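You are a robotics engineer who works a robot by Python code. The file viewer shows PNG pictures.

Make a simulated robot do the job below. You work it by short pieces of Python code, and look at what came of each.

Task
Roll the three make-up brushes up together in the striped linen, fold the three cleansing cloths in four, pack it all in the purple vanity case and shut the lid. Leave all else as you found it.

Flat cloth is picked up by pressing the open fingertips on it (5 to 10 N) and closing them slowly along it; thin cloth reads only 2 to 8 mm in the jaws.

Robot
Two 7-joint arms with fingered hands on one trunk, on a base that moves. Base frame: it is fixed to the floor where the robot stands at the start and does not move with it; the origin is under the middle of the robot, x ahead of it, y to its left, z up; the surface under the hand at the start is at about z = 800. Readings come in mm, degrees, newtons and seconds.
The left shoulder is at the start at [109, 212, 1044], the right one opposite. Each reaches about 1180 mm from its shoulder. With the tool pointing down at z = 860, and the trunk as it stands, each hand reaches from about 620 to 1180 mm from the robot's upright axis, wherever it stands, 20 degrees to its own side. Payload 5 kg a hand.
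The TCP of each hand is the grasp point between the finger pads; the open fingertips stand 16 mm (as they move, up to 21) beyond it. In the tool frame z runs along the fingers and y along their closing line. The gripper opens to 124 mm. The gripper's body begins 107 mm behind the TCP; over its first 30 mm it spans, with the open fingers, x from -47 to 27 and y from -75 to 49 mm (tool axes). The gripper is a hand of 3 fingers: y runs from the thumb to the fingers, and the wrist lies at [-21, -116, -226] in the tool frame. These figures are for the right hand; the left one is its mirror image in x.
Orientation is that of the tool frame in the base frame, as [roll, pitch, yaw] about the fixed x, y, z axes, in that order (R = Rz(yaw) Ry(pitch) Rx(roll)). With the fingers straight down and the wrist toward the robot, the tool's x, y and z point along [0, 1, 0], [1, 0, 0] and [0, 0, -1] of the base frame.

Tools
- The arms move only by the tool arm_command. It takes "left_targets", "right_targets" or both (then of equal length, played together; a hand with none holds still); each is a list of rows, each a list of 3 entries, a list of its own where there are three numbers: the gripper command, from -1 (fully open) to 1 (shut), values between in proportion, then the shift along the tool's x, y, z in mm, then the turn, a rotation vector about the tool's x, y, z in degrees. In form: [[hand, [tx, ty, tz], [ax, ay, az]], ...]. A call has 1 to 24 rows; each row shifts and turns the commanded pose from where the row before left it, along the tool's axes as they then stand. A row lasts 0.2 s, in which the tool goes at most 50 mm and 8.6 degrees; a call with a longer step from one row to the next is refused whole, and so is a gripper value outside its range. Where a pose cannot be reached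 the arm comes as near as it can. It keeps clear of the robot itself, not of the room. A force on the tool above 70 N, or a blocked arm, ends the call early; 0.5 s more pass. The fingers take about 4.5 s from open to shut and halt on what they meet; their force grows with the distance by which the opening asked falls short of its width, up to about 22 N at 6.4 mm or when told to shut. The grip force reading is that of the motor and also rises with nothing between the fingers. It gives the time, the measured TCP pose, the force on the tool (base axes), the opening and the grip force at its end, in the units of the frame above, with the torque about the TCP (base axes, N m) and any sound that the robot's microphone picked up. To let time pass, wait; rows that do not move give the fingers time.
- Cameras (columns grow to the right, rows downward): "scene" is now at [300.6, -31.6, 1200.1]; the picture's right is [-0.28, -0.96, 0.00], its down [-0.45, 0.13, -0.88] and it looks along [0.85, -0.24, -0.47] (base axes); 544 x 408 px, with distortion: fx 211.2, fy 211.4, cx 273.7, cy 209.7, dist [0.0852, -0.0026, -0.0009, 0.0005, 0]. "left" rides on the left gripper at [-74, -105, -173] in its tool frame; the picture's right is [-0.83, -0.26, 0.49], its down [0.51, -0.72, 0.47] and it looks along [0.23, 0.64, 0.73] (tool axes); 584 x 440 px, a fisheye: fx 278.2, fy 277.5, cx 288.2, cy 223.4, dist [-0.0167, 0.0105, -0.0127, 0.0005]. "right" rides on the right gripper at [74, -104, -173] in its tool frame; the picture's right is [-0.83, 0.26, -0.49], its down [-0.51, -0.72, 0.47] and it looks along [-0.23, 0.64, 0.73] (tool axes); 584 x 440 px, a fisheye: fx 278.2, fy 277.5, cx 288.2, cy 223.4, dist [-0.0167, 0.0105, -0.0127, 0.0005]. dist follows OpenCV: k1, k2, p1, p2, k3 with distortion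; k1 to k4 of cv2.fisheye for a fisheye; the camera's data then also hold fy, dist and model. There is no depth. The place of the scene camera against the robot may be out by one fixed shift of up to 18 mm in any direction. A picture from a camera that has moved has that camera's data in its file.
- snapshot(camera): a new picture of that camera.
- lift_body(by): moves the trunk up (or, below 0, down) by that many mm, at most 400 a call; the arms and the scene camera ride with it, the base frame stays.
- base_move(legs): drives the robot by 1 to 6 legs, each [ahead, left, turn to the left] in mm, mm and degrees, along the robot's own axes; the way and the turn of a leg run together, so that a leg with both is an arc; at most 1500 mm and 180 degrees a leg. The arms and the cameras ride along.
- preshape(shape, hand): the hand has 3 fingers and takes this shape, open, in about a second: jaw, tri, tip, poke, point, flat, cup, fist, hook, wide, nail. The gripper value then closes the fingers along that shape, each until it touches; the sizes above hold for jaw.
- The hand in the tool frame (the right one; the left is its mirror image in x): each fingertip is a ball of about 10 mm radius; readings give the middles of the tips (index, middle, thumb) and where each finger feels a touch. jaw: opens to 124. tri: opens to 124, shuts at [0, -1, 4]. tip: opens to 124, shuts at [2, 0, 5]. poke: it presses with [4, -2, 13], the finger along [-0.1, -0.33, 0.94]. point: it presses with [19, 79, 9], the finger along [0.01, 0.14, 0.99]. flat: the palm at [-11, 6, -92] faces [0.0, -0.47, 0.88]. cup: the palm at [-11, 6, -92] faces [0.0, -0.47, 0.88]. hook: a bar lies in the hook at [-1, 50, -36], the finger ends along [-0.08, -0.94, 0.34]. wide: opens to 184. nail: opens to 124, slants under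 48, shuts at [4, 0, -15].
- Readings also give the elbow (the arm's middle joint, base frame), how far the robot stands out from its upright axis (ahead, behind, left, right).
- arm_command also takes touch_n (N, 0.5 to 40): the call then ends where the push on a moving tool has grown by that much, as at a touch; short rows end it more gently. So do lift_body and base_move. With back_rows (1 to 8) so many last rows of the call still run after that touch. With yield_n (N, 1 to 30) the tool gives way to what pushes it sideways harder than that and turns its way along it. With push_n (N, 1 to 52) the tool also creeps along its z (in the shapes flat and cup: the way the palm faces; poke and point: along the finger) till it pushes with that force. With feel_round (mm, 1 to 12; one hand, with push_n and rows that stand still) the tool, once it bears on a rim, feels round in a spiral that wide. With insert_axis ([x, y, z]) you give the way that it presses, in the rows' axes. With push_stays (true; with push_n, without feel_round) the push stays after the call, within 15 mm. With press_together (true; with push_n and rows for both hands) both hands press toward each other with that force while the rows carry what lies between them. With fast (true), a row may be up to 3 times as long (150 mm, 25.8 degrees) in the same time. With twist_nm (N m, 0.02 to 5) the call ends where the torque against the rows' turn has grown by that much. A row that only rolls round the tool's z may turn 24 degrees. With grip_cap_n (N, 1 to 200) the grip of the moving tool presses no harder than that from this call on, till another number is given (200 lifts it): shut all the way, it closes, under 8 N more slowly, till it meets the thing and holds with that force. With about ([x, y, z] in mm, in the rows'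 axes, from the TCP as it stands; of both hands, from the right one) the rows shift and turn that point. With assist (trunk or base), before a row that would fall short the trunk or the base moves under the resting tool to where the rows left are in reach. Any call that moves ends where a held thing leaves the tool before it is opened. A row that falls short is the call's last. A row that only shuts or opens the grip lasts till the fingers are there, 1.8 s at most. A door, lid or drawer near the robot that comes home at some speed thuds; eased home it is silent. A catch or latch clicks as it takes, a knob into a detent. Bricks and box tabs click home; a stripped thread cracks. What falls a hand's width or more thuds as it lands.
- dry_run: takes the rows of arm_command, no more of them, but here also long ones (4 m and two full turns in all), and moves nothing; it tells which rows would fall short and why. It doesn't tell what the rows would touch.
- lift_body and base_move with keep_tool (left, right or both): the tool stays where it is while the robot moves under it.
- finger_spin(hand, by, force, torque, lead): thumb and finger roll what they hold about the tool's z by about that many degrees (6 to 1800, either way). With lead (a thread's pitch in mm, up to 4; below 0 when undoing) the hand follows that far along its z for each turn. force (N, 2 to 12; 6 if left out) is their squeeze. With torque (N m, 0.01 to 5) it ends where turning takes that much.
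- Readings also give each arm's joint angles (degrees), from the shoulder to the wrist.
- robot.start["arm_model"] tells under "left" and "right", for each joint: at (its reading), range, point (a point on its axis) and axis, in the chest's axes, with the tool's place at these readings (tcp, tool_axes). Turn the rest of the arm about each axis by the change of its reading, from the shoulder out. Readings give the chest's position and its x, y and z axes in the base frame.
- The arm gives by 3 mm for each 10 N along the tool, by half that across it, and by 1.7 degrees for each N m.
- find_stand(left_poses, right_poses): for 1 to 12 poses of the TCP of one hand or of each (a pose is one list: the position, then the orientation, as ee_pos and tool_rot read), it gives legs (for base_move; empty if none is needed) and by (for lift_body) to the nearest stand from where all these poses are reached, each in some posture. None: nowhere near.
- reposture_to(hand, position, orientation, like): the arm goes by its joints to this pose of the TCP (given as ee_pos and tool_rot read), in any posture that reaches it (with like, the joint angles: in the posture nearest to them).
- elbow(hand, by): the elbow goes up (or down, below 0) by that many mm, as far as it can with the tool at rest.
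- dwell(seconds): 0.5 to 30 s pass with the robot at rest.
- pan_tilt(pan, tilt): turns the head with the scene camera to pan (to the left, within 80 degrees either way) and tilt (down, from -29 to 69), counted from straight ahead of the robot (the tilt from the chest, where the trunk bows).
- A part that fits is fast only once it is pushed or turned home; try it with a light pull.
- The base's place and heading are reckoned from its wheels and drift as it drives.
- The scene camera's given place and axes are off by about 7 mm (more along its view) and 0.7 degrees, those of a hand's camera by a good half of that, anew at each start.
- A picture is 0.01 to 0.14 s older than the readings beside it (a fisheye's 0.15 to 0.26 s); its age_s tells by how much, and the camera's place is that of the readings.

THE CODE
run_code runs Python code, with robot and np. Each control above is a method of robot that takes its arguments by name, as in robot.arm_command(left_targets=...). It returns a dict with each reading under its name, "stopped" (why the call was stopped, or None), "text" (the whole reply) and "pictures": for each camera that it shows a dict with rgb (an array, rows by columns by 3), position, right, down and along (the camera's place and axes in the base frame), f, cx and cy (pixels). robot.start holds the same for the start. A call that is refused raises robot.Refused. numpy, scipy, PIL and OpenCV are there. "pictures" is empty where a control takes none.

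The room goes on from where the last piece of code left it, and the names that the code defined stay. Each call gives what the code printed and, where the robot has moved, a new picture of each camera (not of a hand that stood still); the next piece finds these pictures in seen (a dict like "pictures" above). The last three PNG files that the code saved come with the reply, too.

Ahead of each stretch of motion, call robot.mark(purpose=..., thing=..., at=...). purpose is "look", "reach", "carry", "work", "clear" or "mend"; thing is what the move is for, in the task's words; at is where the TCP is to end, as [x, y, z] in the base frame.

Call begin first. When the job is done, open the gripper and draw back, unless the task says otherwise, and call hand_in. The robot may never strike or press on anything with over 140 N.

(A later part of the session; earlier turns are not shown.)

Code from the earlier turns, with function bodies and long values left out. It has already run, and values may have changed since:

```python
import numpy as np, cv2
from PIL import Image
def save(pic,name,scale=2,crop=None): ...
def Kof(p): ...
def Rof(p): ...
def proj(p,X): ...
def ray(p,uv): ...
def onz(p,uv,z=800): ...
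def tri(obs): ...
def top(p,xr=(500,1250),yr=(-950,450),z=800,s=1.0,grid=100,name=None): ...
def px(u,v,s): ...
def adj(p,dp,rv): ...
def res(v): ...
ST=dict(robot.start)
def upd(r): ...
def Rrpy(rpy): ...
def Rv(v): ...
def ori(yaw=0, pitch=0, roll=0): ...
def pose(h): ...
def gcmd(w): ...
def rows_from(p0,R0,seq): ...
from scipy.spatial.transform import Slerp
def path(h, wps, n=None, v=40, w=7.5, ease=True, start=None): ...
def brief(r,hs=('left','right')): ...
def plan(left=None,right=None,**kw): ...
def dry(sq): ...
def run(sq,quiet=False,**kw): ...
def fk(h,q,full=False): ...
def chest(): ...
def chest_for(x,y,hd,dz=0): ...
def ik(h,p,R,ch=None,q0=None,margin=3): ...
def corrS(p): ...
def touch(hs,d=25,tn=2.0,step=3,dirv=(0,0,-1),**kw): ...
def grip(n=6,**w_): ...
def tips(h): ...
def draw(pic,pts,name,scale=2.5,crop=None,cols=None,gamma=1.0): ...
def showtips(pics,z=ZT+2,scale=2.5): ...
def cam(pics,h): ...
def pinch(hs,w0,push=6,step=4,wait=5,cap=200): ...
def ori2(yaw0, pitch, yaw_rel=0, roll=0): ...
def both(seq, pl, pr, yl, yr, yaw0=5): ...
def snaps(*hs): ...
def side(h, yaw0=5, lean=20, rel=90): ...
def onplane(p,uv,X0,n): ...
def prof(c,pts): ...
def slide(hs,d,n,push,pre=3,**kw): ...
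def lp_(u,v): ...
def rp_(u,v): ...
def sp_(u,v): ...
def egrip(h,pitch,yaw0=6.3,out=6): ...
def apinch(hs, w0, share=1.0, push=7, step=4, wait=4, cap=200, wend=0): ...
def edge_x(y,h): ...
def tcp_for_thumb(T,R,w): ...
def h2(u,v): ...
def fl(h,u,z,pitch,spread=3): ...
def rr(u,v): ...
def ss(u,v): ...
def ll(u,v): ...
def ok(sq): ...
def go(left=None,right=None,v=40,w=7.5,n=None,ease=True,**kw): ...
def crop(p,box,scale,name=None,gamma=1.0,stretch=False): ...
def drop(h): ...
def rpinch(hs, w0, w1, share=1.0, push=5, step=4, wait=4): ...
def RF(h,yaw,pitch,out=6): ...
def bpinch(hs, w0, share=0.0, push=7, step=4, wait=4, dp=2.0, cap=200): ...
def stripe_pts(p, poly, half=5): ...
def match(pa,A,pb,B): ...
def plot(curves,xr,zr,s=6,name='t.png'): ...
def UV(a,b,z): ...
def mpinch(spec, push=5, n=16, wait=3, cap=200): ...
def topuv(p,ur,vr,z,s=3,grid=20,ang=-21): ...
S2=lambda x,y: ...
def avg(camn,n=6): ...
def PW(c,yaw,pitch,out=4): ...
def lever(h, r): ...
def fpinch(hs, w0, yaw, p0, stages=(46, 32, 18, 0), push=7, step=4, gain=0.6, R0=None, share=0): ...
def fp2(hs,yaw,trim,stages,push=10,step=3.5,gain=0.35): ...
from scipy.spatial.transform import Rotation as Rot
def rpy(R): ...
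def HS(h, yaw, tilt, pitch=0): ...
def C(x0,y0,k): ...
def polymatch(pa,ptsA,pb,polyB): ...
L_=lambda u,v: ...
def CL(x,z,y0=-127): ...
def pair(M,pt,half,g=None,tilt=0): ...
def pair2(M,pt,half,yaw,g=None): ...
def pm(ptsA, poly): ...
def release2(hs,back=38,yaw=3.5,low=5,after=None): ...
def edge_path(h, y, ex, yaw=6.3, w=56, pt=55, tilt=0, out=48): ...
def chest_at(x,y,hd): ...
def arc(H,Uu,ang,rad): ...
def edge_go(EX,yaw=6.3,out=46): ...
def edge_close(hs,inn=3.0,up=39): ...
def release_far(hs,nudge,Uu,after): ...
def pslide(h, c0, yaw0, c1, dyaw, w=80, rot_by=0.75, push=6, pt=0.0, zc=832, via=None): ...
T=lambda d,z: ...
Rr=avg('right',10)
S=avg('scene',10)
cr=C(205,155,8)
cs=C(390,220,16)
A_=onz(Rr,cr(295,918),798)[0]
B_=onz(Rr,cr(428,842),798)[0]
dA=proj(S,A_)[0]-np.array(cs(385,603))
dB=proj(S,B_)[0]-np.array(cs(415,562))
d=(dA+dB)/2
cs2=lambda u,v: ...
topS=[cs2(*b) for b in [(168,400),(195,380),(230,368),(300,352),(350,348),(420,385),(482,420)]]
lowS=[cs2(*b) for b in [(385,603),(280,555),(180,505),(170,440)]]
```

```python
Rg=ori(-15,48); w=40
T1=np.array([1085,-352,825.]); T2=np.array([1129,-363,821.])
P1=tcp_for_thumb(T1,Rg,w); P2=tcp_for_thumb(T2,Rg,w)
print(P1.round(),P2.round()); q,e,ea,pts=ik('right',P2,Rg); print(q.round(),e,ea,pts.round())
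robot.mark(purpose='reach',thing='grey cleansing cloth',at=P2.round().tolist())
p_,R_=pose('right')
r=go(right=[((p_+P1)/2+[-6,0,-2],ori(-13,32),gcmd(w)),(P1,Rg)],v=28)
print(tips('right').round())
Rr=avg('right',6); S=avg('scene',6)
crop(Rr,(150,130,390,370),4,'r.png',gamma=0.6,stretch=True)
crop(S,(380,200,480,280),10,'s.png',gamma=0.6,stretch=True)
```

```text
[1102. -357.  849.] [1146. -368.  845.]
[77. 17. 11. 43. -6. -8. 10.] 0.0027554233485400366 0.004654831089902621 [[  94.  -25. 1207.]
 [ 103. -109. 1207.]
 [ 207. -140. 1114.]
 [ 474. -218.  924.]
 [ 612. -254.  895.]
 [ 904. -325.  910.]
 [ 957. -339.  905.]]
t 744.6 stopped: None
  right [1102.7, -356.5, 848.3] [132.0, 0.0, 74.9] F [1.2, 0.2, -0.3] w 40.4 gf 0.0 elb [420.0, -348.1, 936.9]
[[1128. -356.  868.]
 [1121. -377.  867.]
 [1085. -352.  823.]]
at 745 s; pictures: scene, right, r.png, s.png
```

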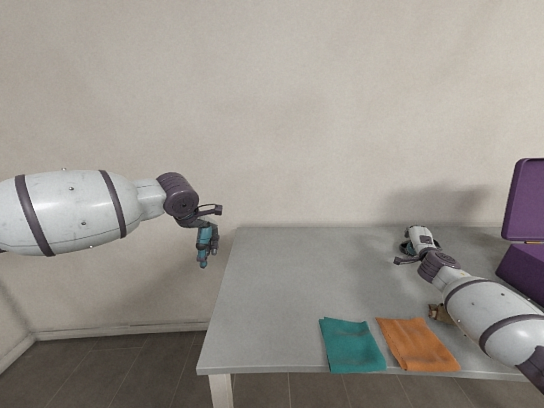

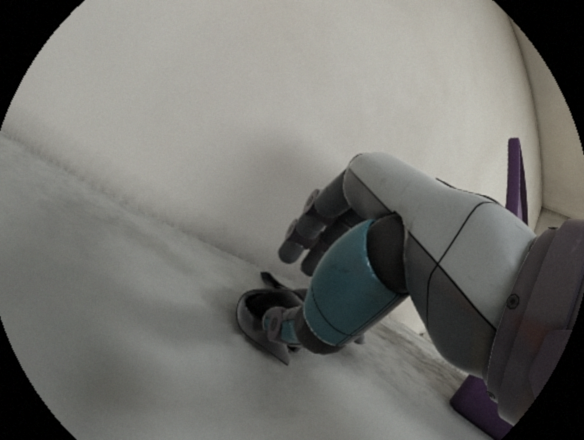

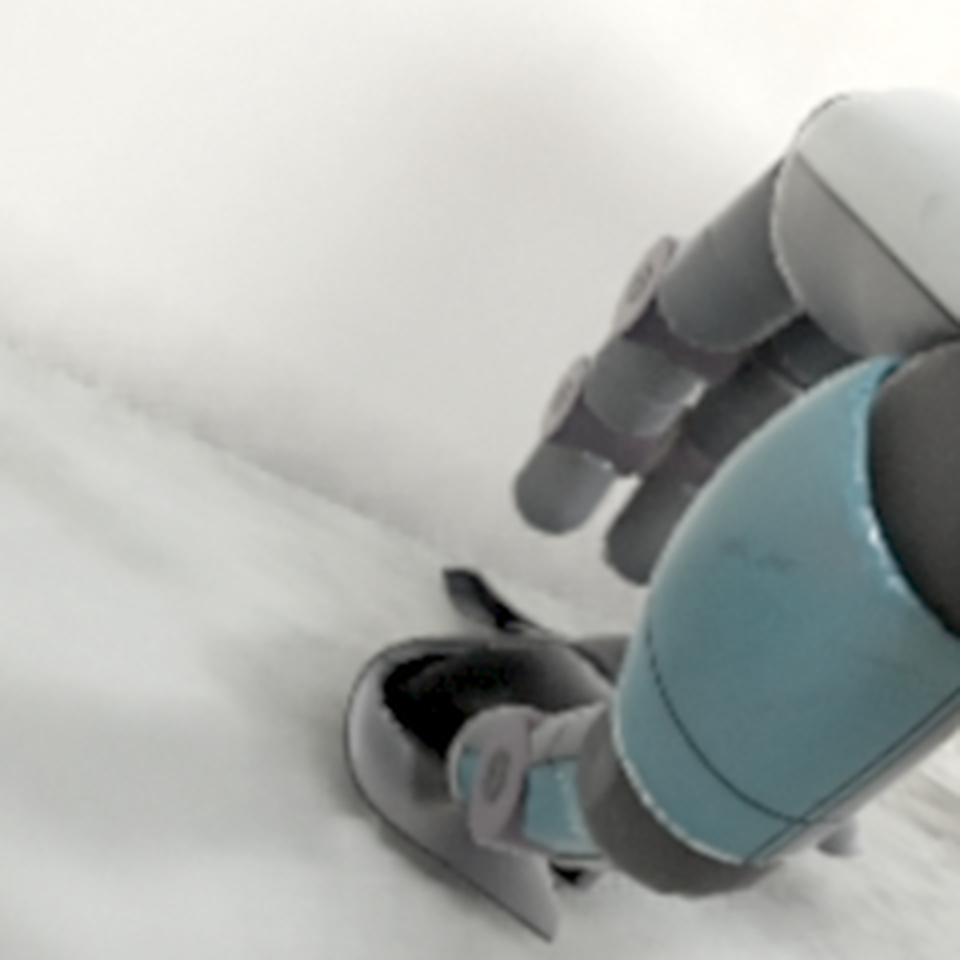

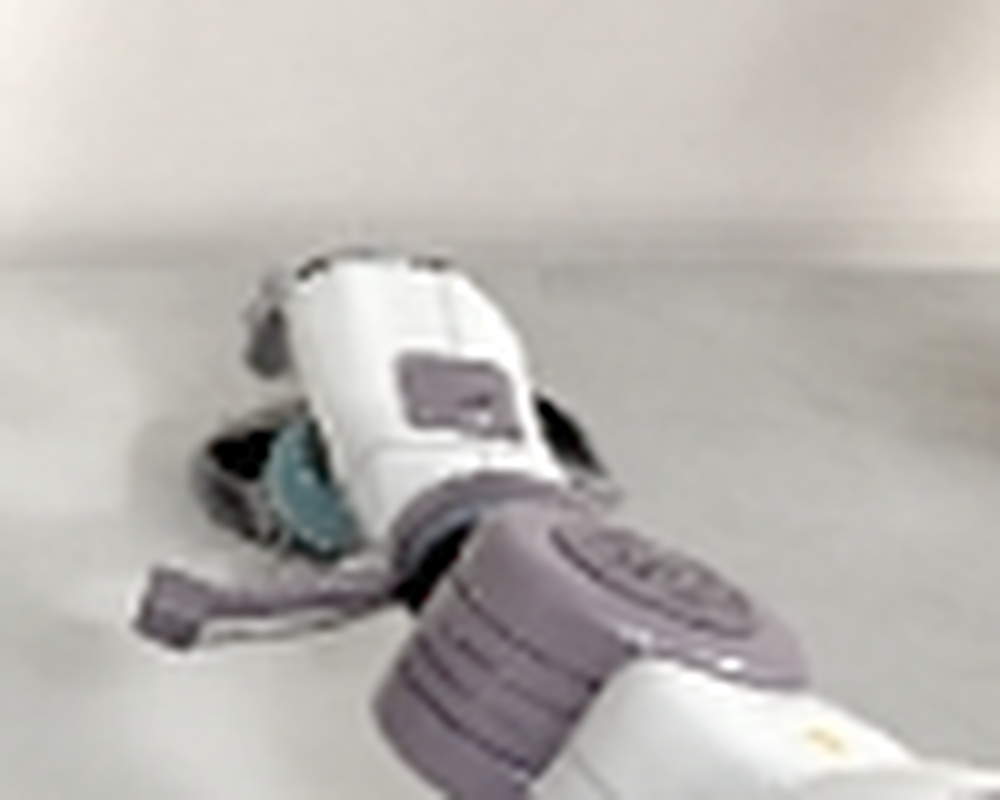

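```python
p_,R_=pose('right'); P2=p_+[43,-11,0]
s=[(p_+(P2-p_)*f,R_,gcmd(40)) for f in (0.15,0.45,0.75,0.93,1.0)]
s+=[(P2-R_[:,1]*k,R_,gcmd(x)) for k,x in ((0,32),(1,24),(1,16),(1,8))]+[(P2-R_[:,1],R_,1.0)]*3
r=run({'right':s})
if ST['right_grip_force']<18: r=run({'right':[(*pose('right'),1.0)]*3})
print(r.get('right_touch'))
Rr=avg('right',4)
crop(Rr,(150,130,390,370),4,'r.png',gamma=0.6,stretch=True)
```

```text
t 750.5 stopped: None
  right [1144.7, -367.2, 847.7] [131.9, 0.0, 74.9] F [1.1, 0.1, -0.6] w 0.1 gf 21.8 elb [462.0, -305.0, 955.9]
None
at 751 s; pictures: scene, right, r.png
```

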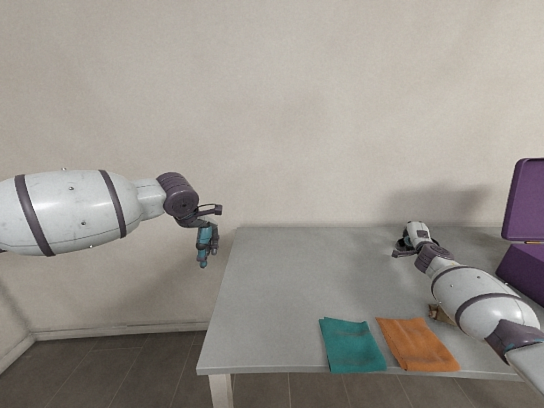

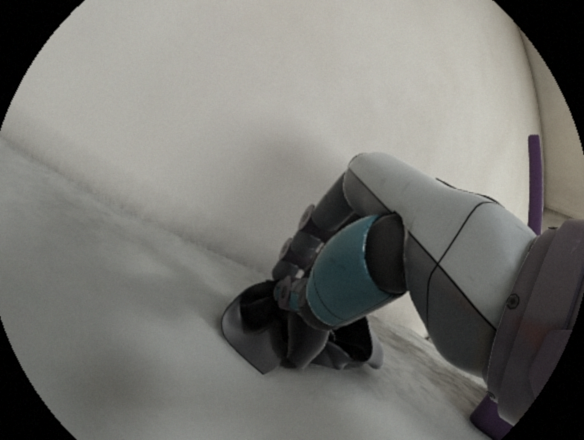

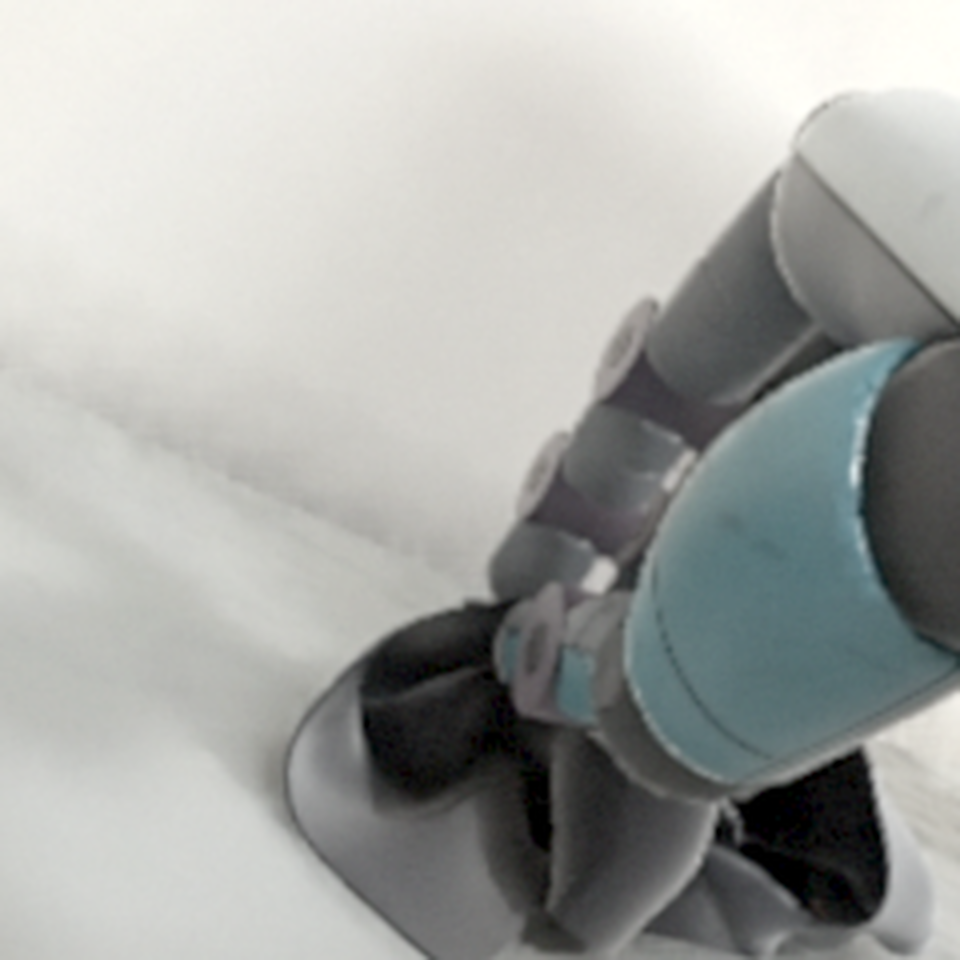

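```python
p_,R_=pose('right')
robot.mark(purpose='work',thing='grey cleansing cloth',at=[880,0,1200])
r=go(right=[(p_+[-8,4,45],ori(-13,44)),(p_+[-40,35,150],ori(-6,35))],v=35)
Rr=avg('right',3); S=avg('scene',3)
crop(Rr,(120,130,430,440),3,'r.png',gamma=0.6,stretch=True)
crop(S,(340,140,480,280),7,'s.png',gamma=0.7,stretch=True)
```

```text
t 752.2 stopped: None
  right [1104.8, -333.1, 998.4] [145.0, 0.2, 83.7] F [0.5, -0.3, -0.8] w 0.0 gf 21.7 elb [446.9, -421.1, 1088.9]
at 754 s; pictures: scene, right, r.png, s.png
```

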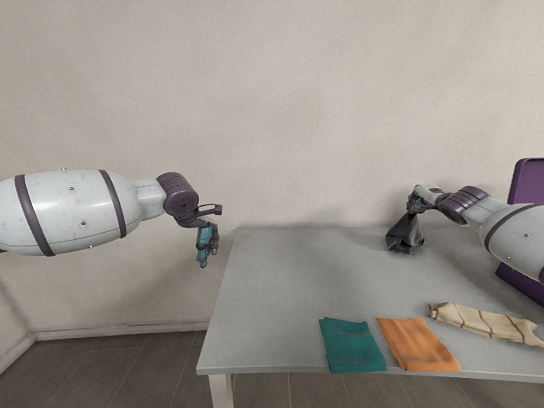

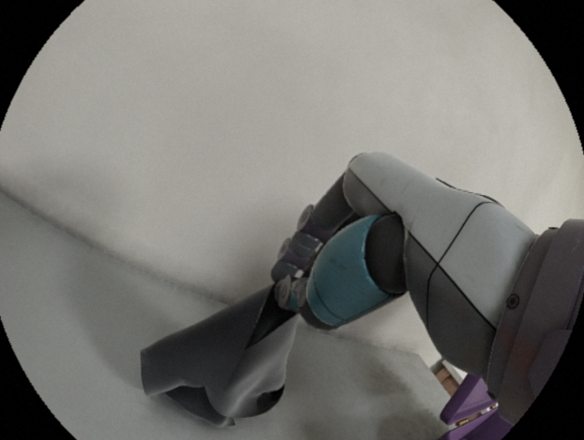

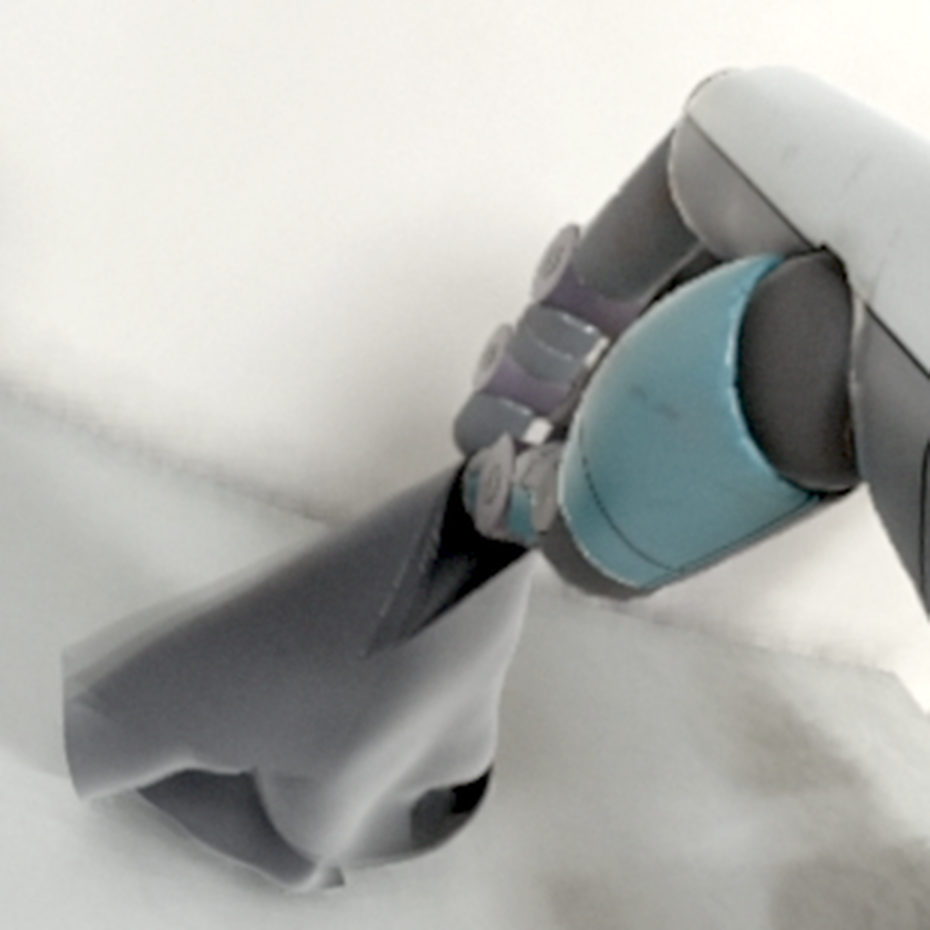

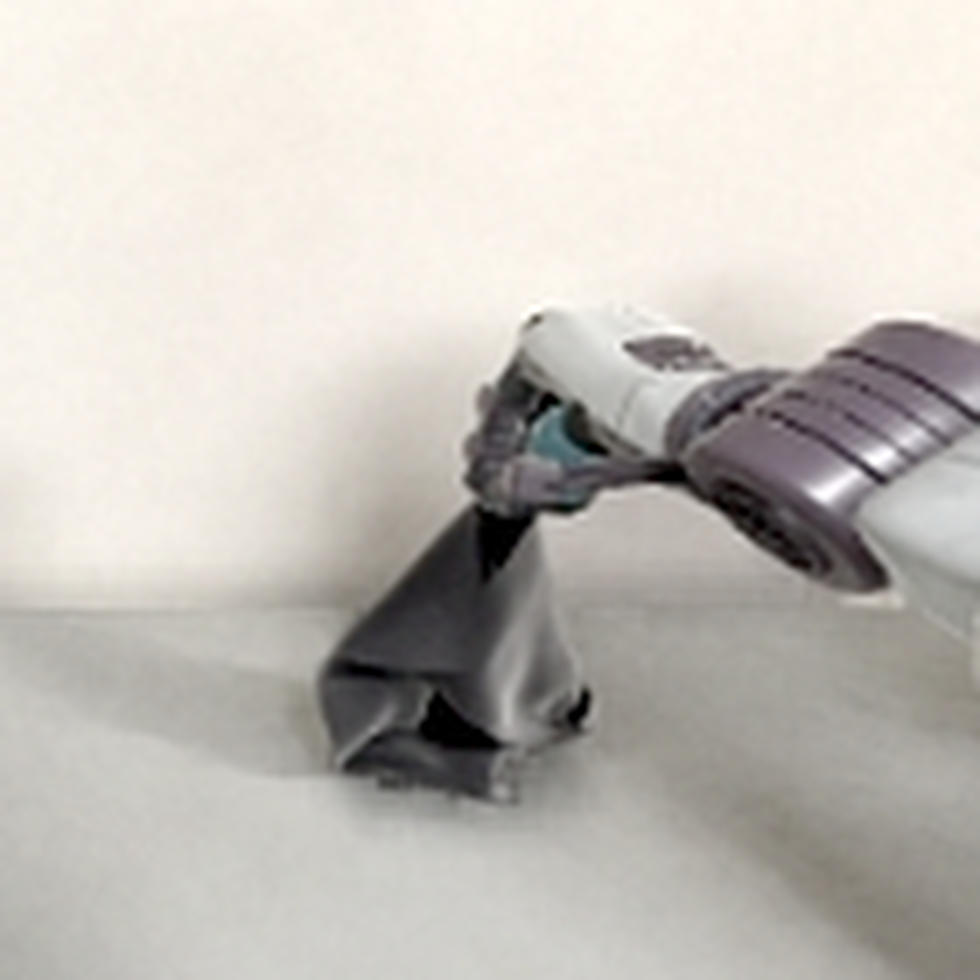

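```python
pl,Rl=pose('left'); pr,Rr_=pose('right')
robot.mark(purpose='work',thing='grey cleansing cloth',at=[880,40,1270])
Lg=HS('left',0,95)
print(ik('left',[850,250,1000],Lg)[:3]); print(ik('right',[880,40,1270],ori(20,10))[:3])
r=go(right=[(pr+[-40,50,130],ori(0,25)),((960,-110,1240),ori(12,14)),((880,40,1270),ori(20,10))],
     left=[((820,350,975),HS('left',3,45,-5),gcmd(44)),((850,250,1000),Lg)],v=38,w=7)
robot.dwell(seconds=1.0)
Rr=avg('right',3); S=avg('scene',4); Ll=avg('left',4)
crop(S,(220,60,380,260),5,'s.png',gamma=0.7,stretch=True); crop(Ll,(0,0,584,440),2,'l.png',gamma=0.7); crop(Rr,(150,200,400,440),4,'r.png',gamma=0.6,stretch=True)
```

```text
(array([ 65.3,  29.5, -28. ,  82.8, 119.3, -38.9,  20. ]), np.float64(0.0013316582269328869), np.float64(0.001873006357786073))
(array([120.9,  38. , -58.4,  90.9,  63.7, -83.7,  32.9]), np.float64(0.000771692336014005), np.float64(0.0006780919345985236))
t 757.7 stopped: None
  left [850.1, 250.3, 1000.3] [-0.1, 85.1, -90.3] F [-1.5, 0.2, -0.1] w 42.9 gf 0.0 elb [315.1, 611.9, 934.0]
  right [879.5, 39.1, 1270.7] [170.0, -0.2, 110.2] F [-0.1, -0.1, -0.4] w 0.0 gf 22.1 elb [518.2, -345.0, 1251.0]
at 762 s; pictures: scene, right, left, s.png, l.png, r.png
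```

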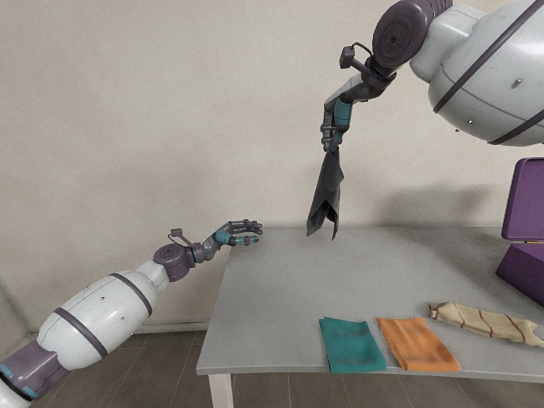

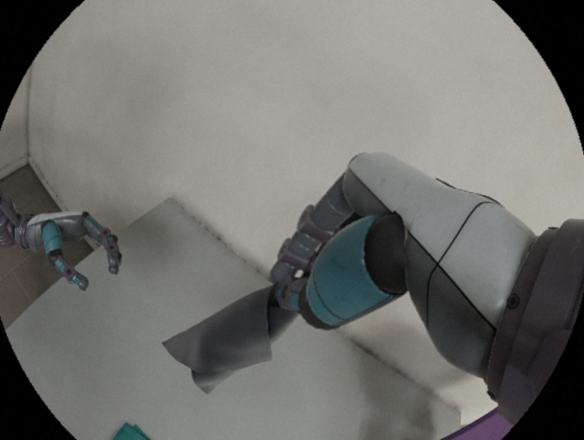

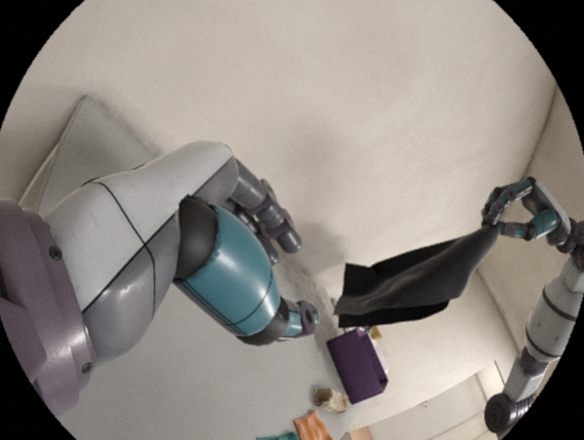

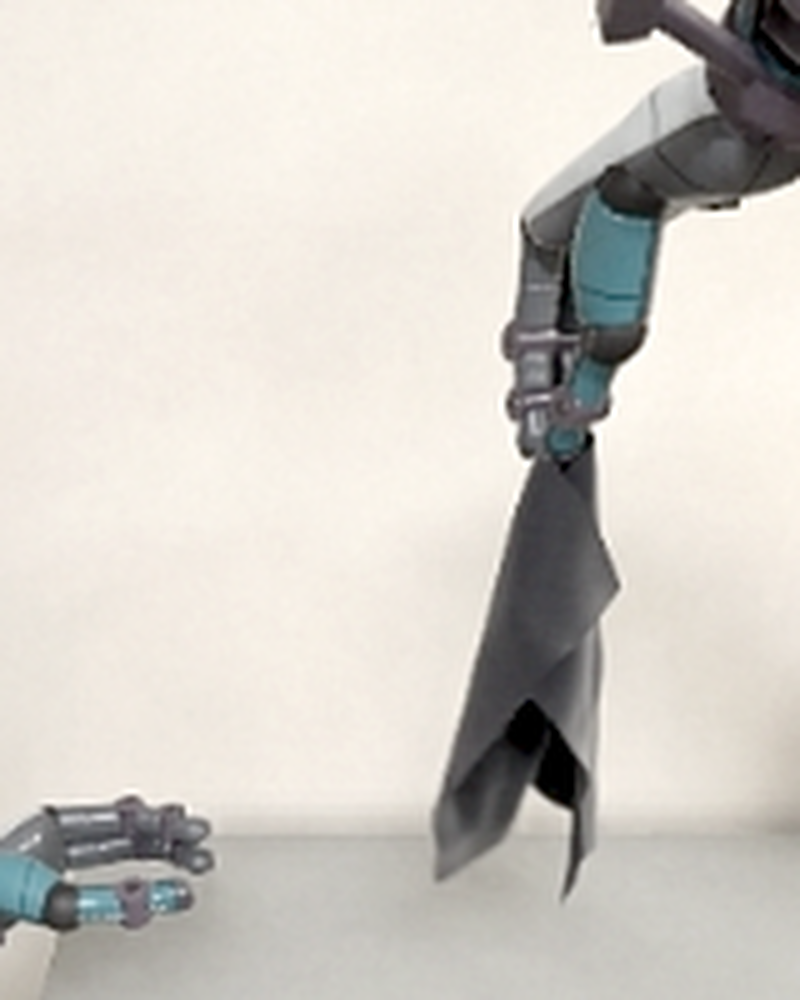

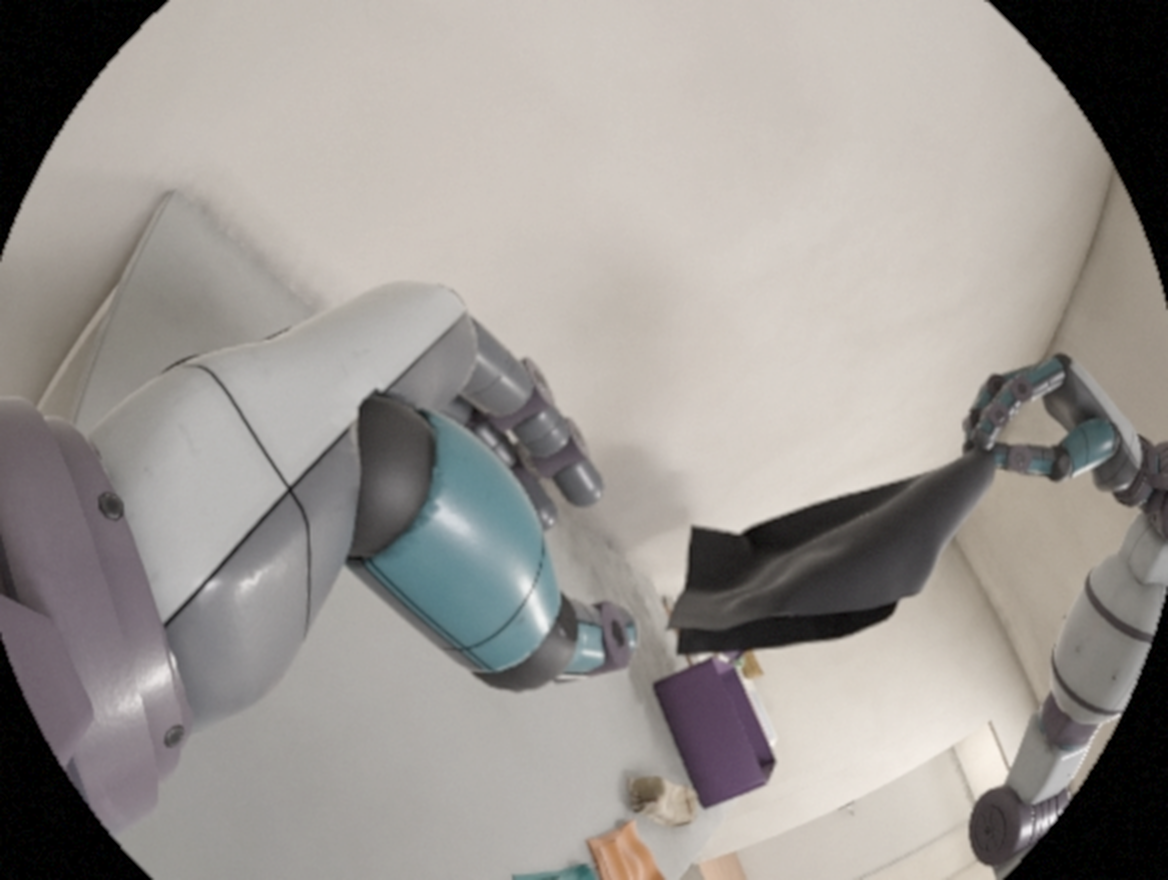

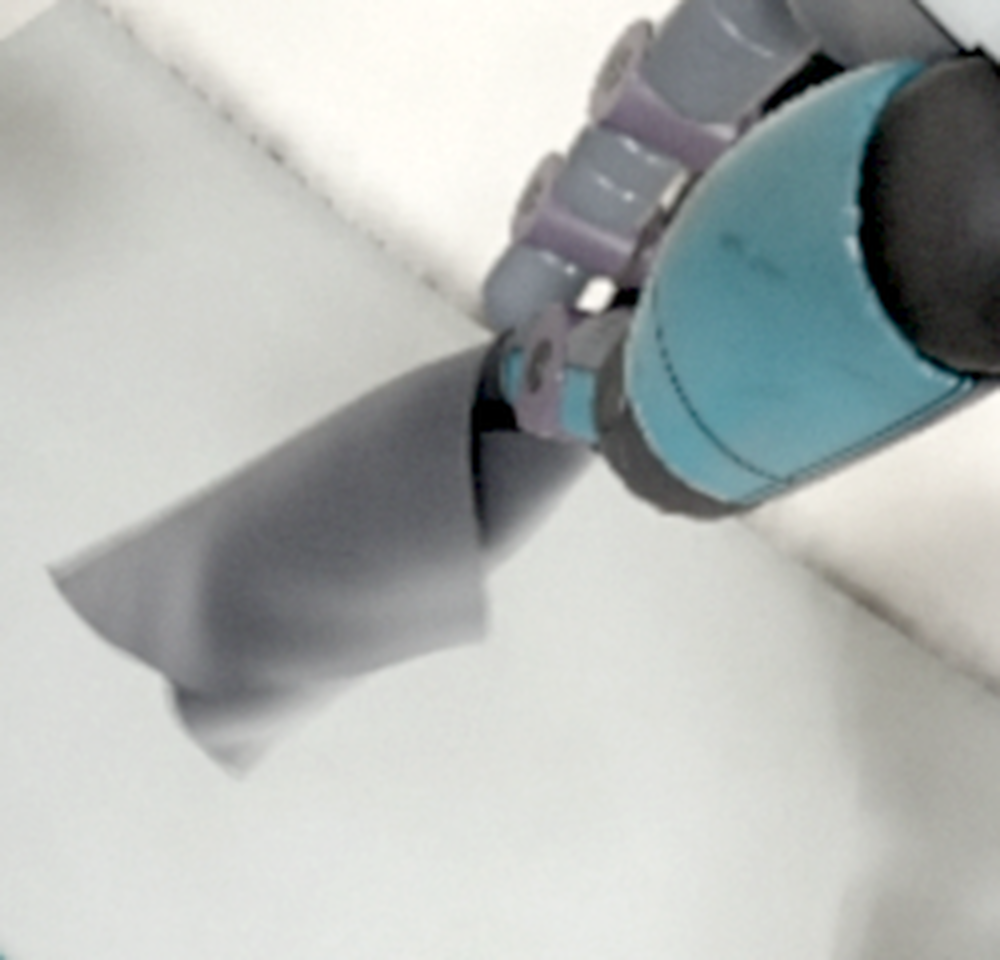

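```python
Ll=avg('left',10); S=avg('scene',10); Rr=avg('right',8)
crop(Ll,(320,210,510,340),6,'l.png',gamma=0.45,stretch=True)
crop(S,(295,160,355,250),11,'s.png',gamma=0.5,stretch=True)
crop(Rr,(150,275,310,405),7,'r.png',gamma=0.7,stretch=True)
```

```text
at 762 s; pictures: l.png, s.png, r.png
```

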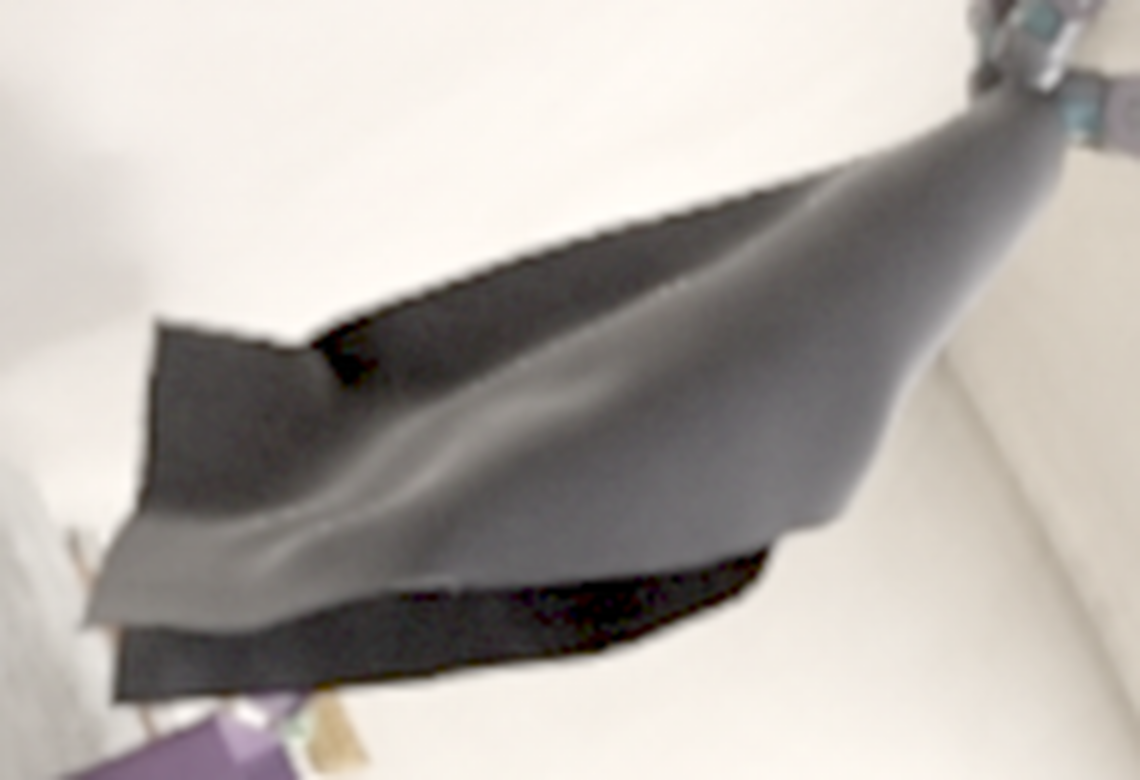

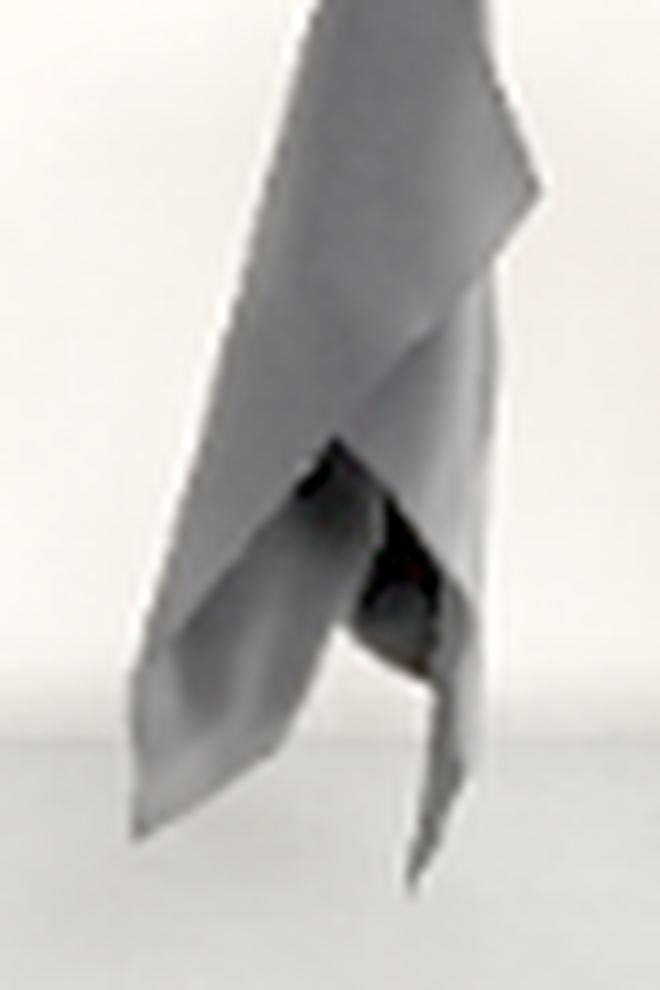

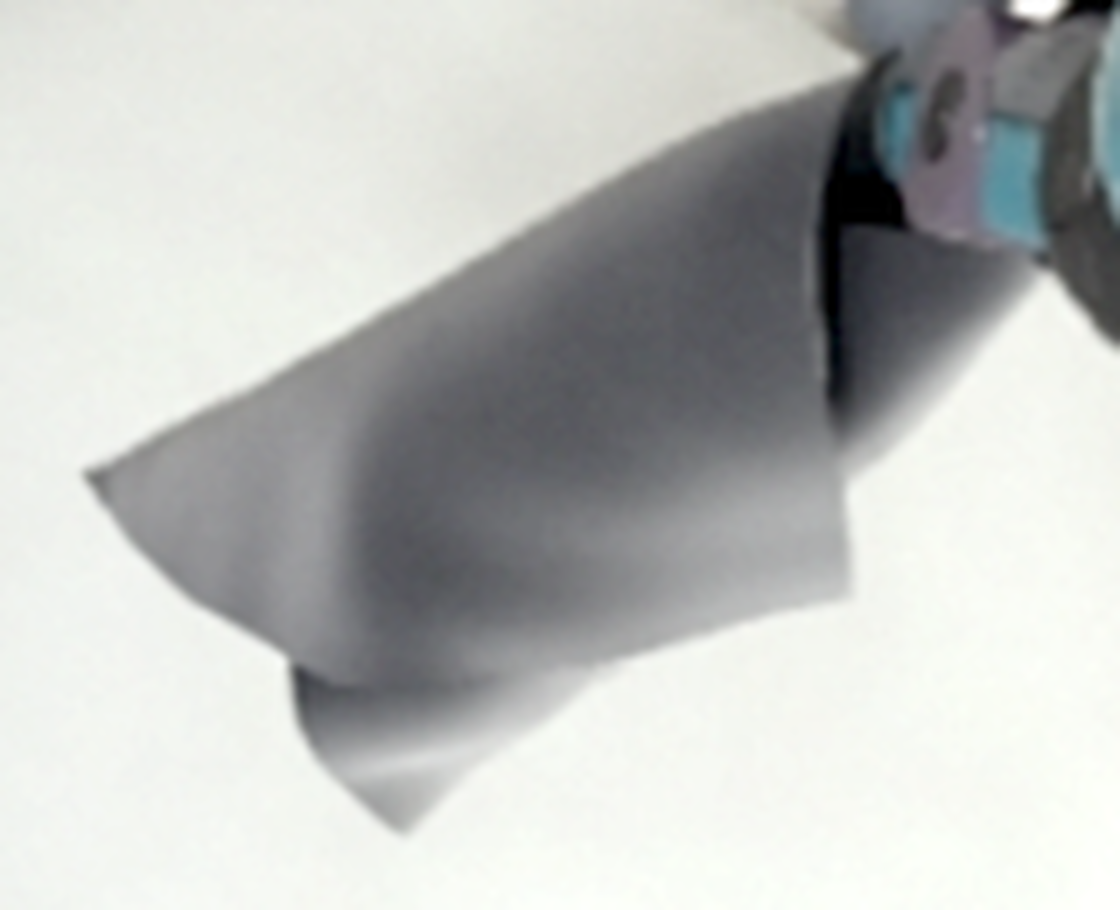

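```python
cl=C(320,210,6); cs=C(295,160,11); cr=C(150,275,7)
Lp={'l1':(82,628),'l2':(113,702),'l3':(157,318),'lA':(838,520)}
Sp={'sL':(135,842),'sR':(411,897),'sA':(543,188),'sk':(278,752)}
Rp={'r1':(82,472),'r2':(403,836),'rA':(852,597)}
for a in Lp:
    for b in Sp:
        X,e=tri([(Ll,cl(*Lp[a])),(S,cs(*Sp[b]))])
        if e[0]<6: print(a,b,X.round(),e,'R px',((proj(Rr,X)[0]+0.5-[150,275])*7).round())
for a in Rp:
    for b in Sp:
        X,e=tri([(Rr,cr(*Rp[a])),(S,cs(*Sp[b]))])
        if e[0]<6: print(a,b,X.round(),e,'L px',((proj(Ll,X)[0]+0.5-[320,210])*6).round())
```

```text
l1 sL [865.  79. 993.] [1.0, 1.0] R px [157. 504.]
l2 sL [848.  81. 998.] [3.8, 3.8] R px [107. 544.]
l2 sR [869.  -2. 978.] [2.0, 2.0] R px [418. 750.]
rA sA [ 860.   -6. 1193.] [3.2, 3.2] L px [833. 365.]
at 762 s; pictures: none, as the robot has not moved
```

```python
for a in Rp:
    for b in Lp:
        X,e=tri([(Rr,cr(*Rp[a])),(Ll,cl(*Lp[b]))])
        if e[0]<14: print(a,b,X.round(),e,'S px',((proj(S,X)[0]+0.5-[295,160])*11).round())
def ov(p,X,box,k,name,g=0.7):
    im=crop(p,box,k,None,gamma=g,stretch=True).copy()
    for u in proj(p,X):
        cv2.circle(im,tuple(((u+0.5-box[:2])*k).round().astype(int).tolist()),4,(255,0,0),-1)
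    Image.fromarray(im).save(name)
TT=np.vstack([tips('left'),tips('right')])
ov(Rr,TT,(40,190,330,400),4,'r.png'); ov(Ll,TT,(250,160,540,360),4,'l.png'); ov(S,TT,(220,110,360,260),7,'s.png')
```

```text
r1 l1 [858.  96. 997.] [1.6, 1.6] S px [ 79. 838.]
r1 l2 [849.  94. 999.] [6.7, 6.7] S px [ 88. 849.]
r1 lA [ 809.   84. 1149.] [2.5, 2.5] S px [166. 414.]
r2 l2 [861. -10. 977.] [11.0, 11.0] S px [444. 911.]
r2 lA [ 809.   21. 1163.] [8.6, 8.6] S px [435. 370.]
at 762 s; pictures: r.png, l.png, s.png
```

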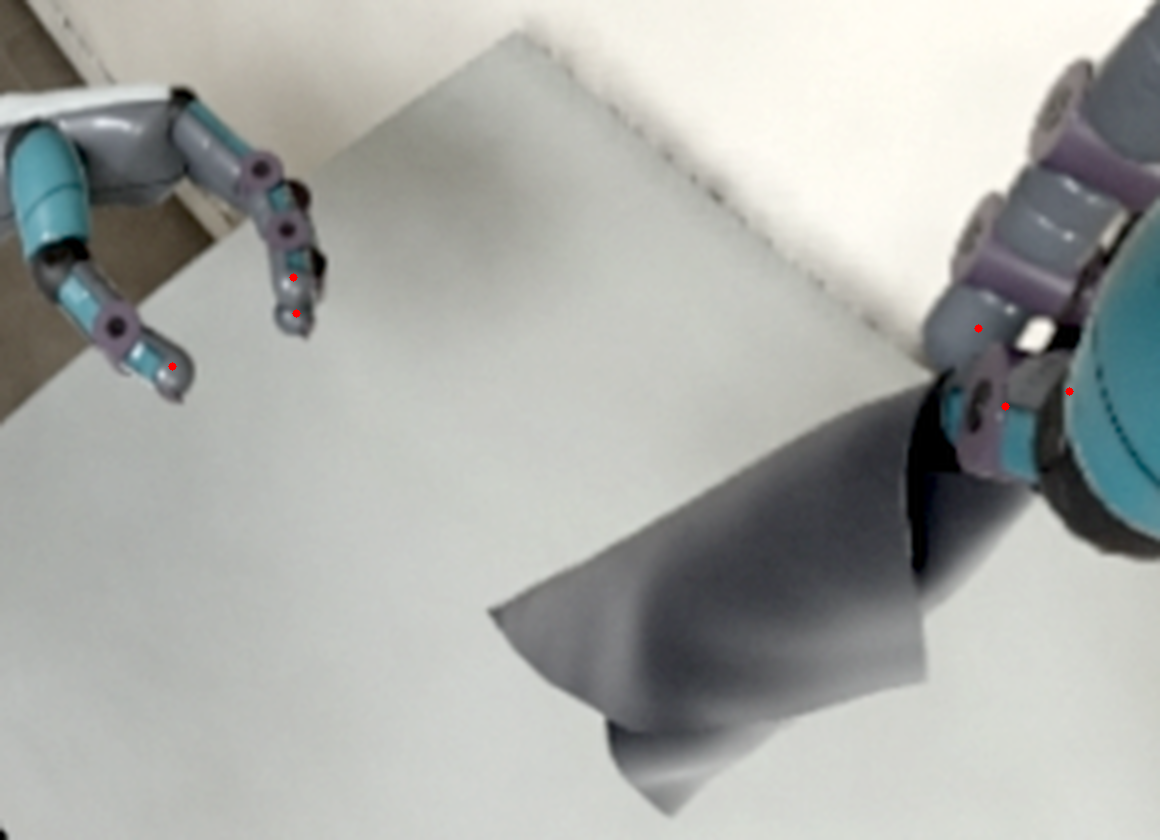

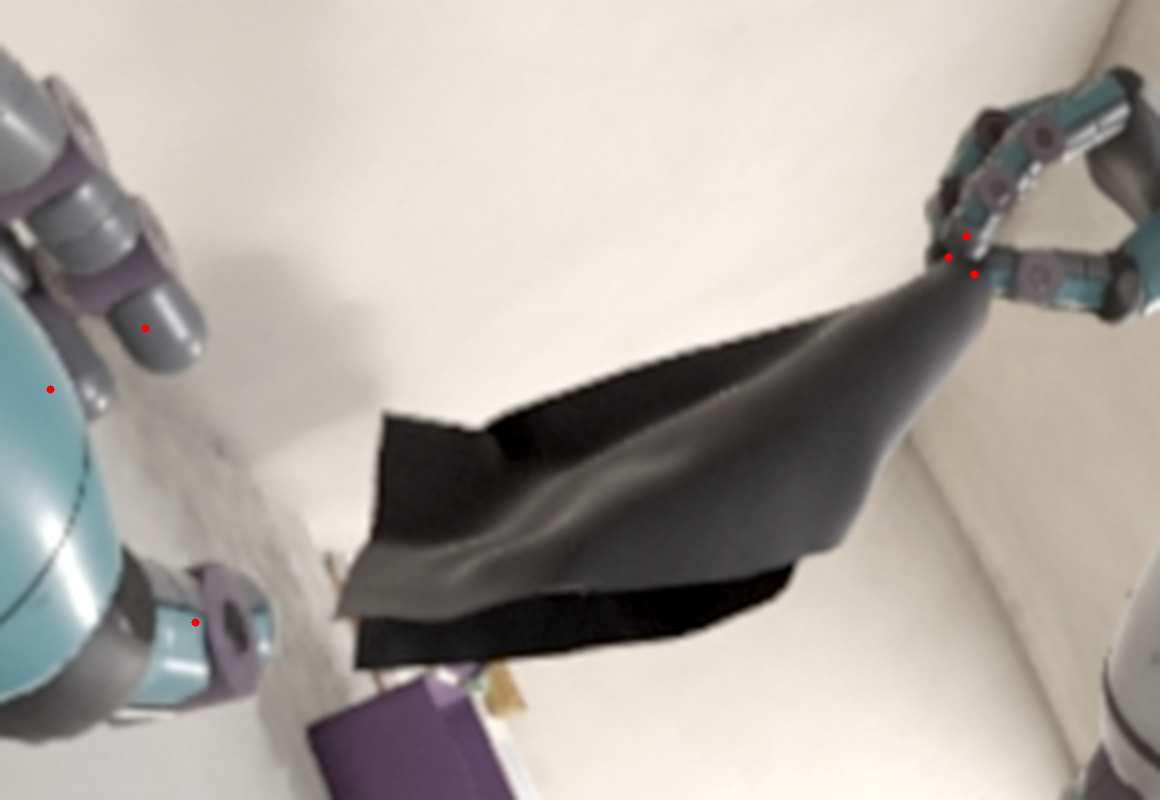

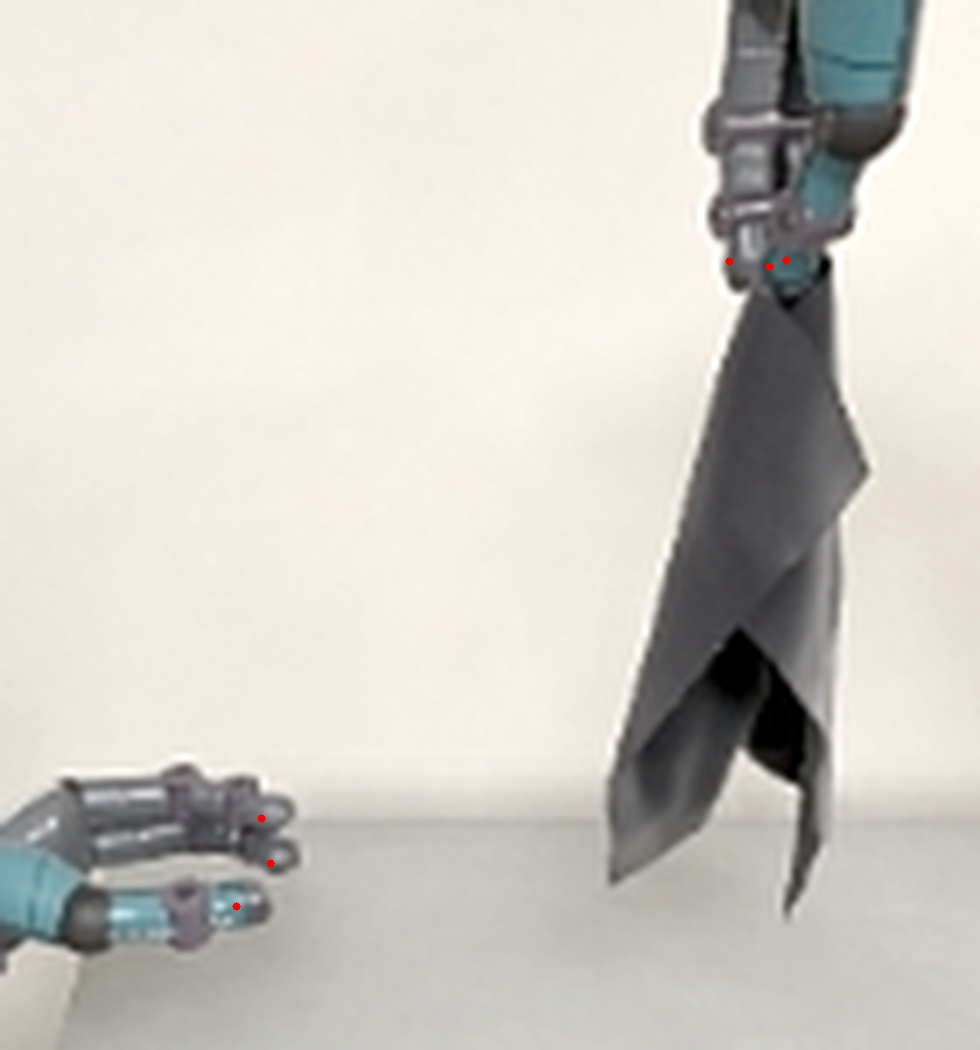

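```python
cs=lambda u,v:(295+u/11-0.5-2.4,160+v/11-0.5)
for a,b in [('l1','sL'),('l2','sR'),('l3','sk')]:
    X,e=tri([(Ll,cl(*Lp[a])),(S,cs(*Sp[b]))]); print(a,b,X.round(),e,'R px',((proj(Rr,X)[0]+0.5-[150,275])*7).round())
side=[cs(*b) for b in [(135,842),(140,760),(150,690),(175,635),(250,545),(335,435),(430,320),(543,188)]]
print('side',polymatch(Ll,[cl(*a) for a in [(160,628),(250,633),(320,612),(400,595),(550,585),(700,560),(838,520)]],S,side))
bot=[cs(*b) for b in [(135,842),(200,800),(278,752),(335,625)]]
print('bottom',polymatch(Ll,[cl(*a) for a in [(100,570),(135,510),(150,420),(157,318),(300,347)]],S,bot))
print('side R',polymatch(Ll,[cl(*a) for a in [(160,628),(250,633),(320,612),(400,595),(550,585),(700,560),(838,520)]],Rr,[cr(*b) for b in [(82,472),(140,555),(200,605),(290,660),(350,685),(480,685),(600,660),(850,597)]]))
```

```text
l1 sL [862.  87. 995.] [1.1, 1.1] R px [124. 485.]
l2 sR [866.   6. 980.] [2.2, 2.2] R px [387. 733.]
l3 sk [ 929.   47. 1015.] [24.3, 24.3] R px [466. 401.]
side [(array([ 855.,   88., 1011.]), 0.1), (array([ 845.,   88., 1029.]), 0.1), (array([ 842.,   88., 1044.]), 0.1), (array([ 838.,   86., 1060.]), 0.0), (array([ 828.,   76., 1090.]), 0.1), (array([ 820.,   58., 1123.]), 0.0), (array([ 815.,   36., 1161.]), 0.0)]
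bottom [(array([ 882.,   64., 1000.]), 0.0), (array([ 901.,   42., 1010.]), 0.0), (array([ 926.,   31., 1022.]), 0.1), (array([ 952.,   24., 1029.]), 5.9), (array([ 918.,   32., 1054.]), 13.0)]
side R [(array([ 882.,    3., 1000.]), 0.1), (array([ 867.,   13., 1022.]), 0.0), (array([ 842.,   89., 1044.]), 0.0), (array([ 837.,   90., 1060.]), 0.0), (array([ 827.,   78., 1089.]), 0.0), (array([ 817.,   72., 1121.]), 0.1), (array([ 809.,   72., 1151.]), 0.0)]
at 762 s; pictures: none, as the robot has not moved
```

```python
nrm=lambda v:np.array(v,float)/np.linalg.norm(v)
def frame(z,y):
    z=nrm(z); y=nrm(np.array(y,float)-z*np.dot(y,z)); return np.stack([np.cross(y,z),y,z],1)
A4=np.array([861,90,996.]); es=nrm([-0.42,-0.03,0.9]); eb=nrm([0.63,-0.75,0.2])
Rg=frame(eb*np.cos(np.radians(12))+es*np.sin(np.radians(12)),[0.68,0.68,0.24])
G=A4+20*es+19*eb-Rg[:,2]*3; print(G.round(),Rg.round(2))
q,e,ea,pts=ik('left',G,Rg); print(q.round(),e,ea,pts.round())
pre=G-Rg[:,2]*52
robot.mark(purpose='reach',thing='grey cleansing cloth',at=G.round().tolist())
pl,Rl=pose('left')
r=go(left=[(pre-Rg[:,2]*30+[0,8,8],Slerp([0,1],Rot.from_matrix([Rl,Rg]))(0.8).as_matrix(),gcmd(44)),(pre,Rg)],v=30,w=7)
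Ll=avg('left',8); S=avg('scene',8); Rr=avg('right',6)
ov(Ll,np.vstack([tips('left'),[G,A4]]),(230,170,470,400),4,'l.png',0.5); ov(S,np.vstack([tips('left'),[G,A4]]),(250,170,360,270),9,'s.png',0.55); ov(Rr,np.vstack([tips('left'),[G,A4]]),(70,270,270,430),5,'r.png',0.7)
```

```text
[ 863.   77. 1017.] [[ 0.5  0.7  0.5]
 [-0.1  0.7 -0.8]
 [-0.9  0.3  0.4]]
[ 64.  16. -51.  89.  88.  32.  30.] 0.0017475729983094889 0.002473712515392979 [[  67.  229. 1206.]
 [  58.  312. 1206.]
 [ 132.  361. 1093.]
 [ 329.  449.  834.]
 [ 450.  368.  829.]
 [ 669.  168.  880.]
 [ 716.  157.  906.]]
t 763.4 stopped: stopped in row 7 (left hand): the arm was blocked; the commanded pose is now the measured one
  left [818.4, 169.1, 995.9] [38.6, 70.2, -25.8] F [-1.6, -0.1, -1.0] w 43.2 gf 0.0 elb [232.1, 457.0, 783.0]
at 764 s; pictures: scene, left, l.png, s.png, r.png
```

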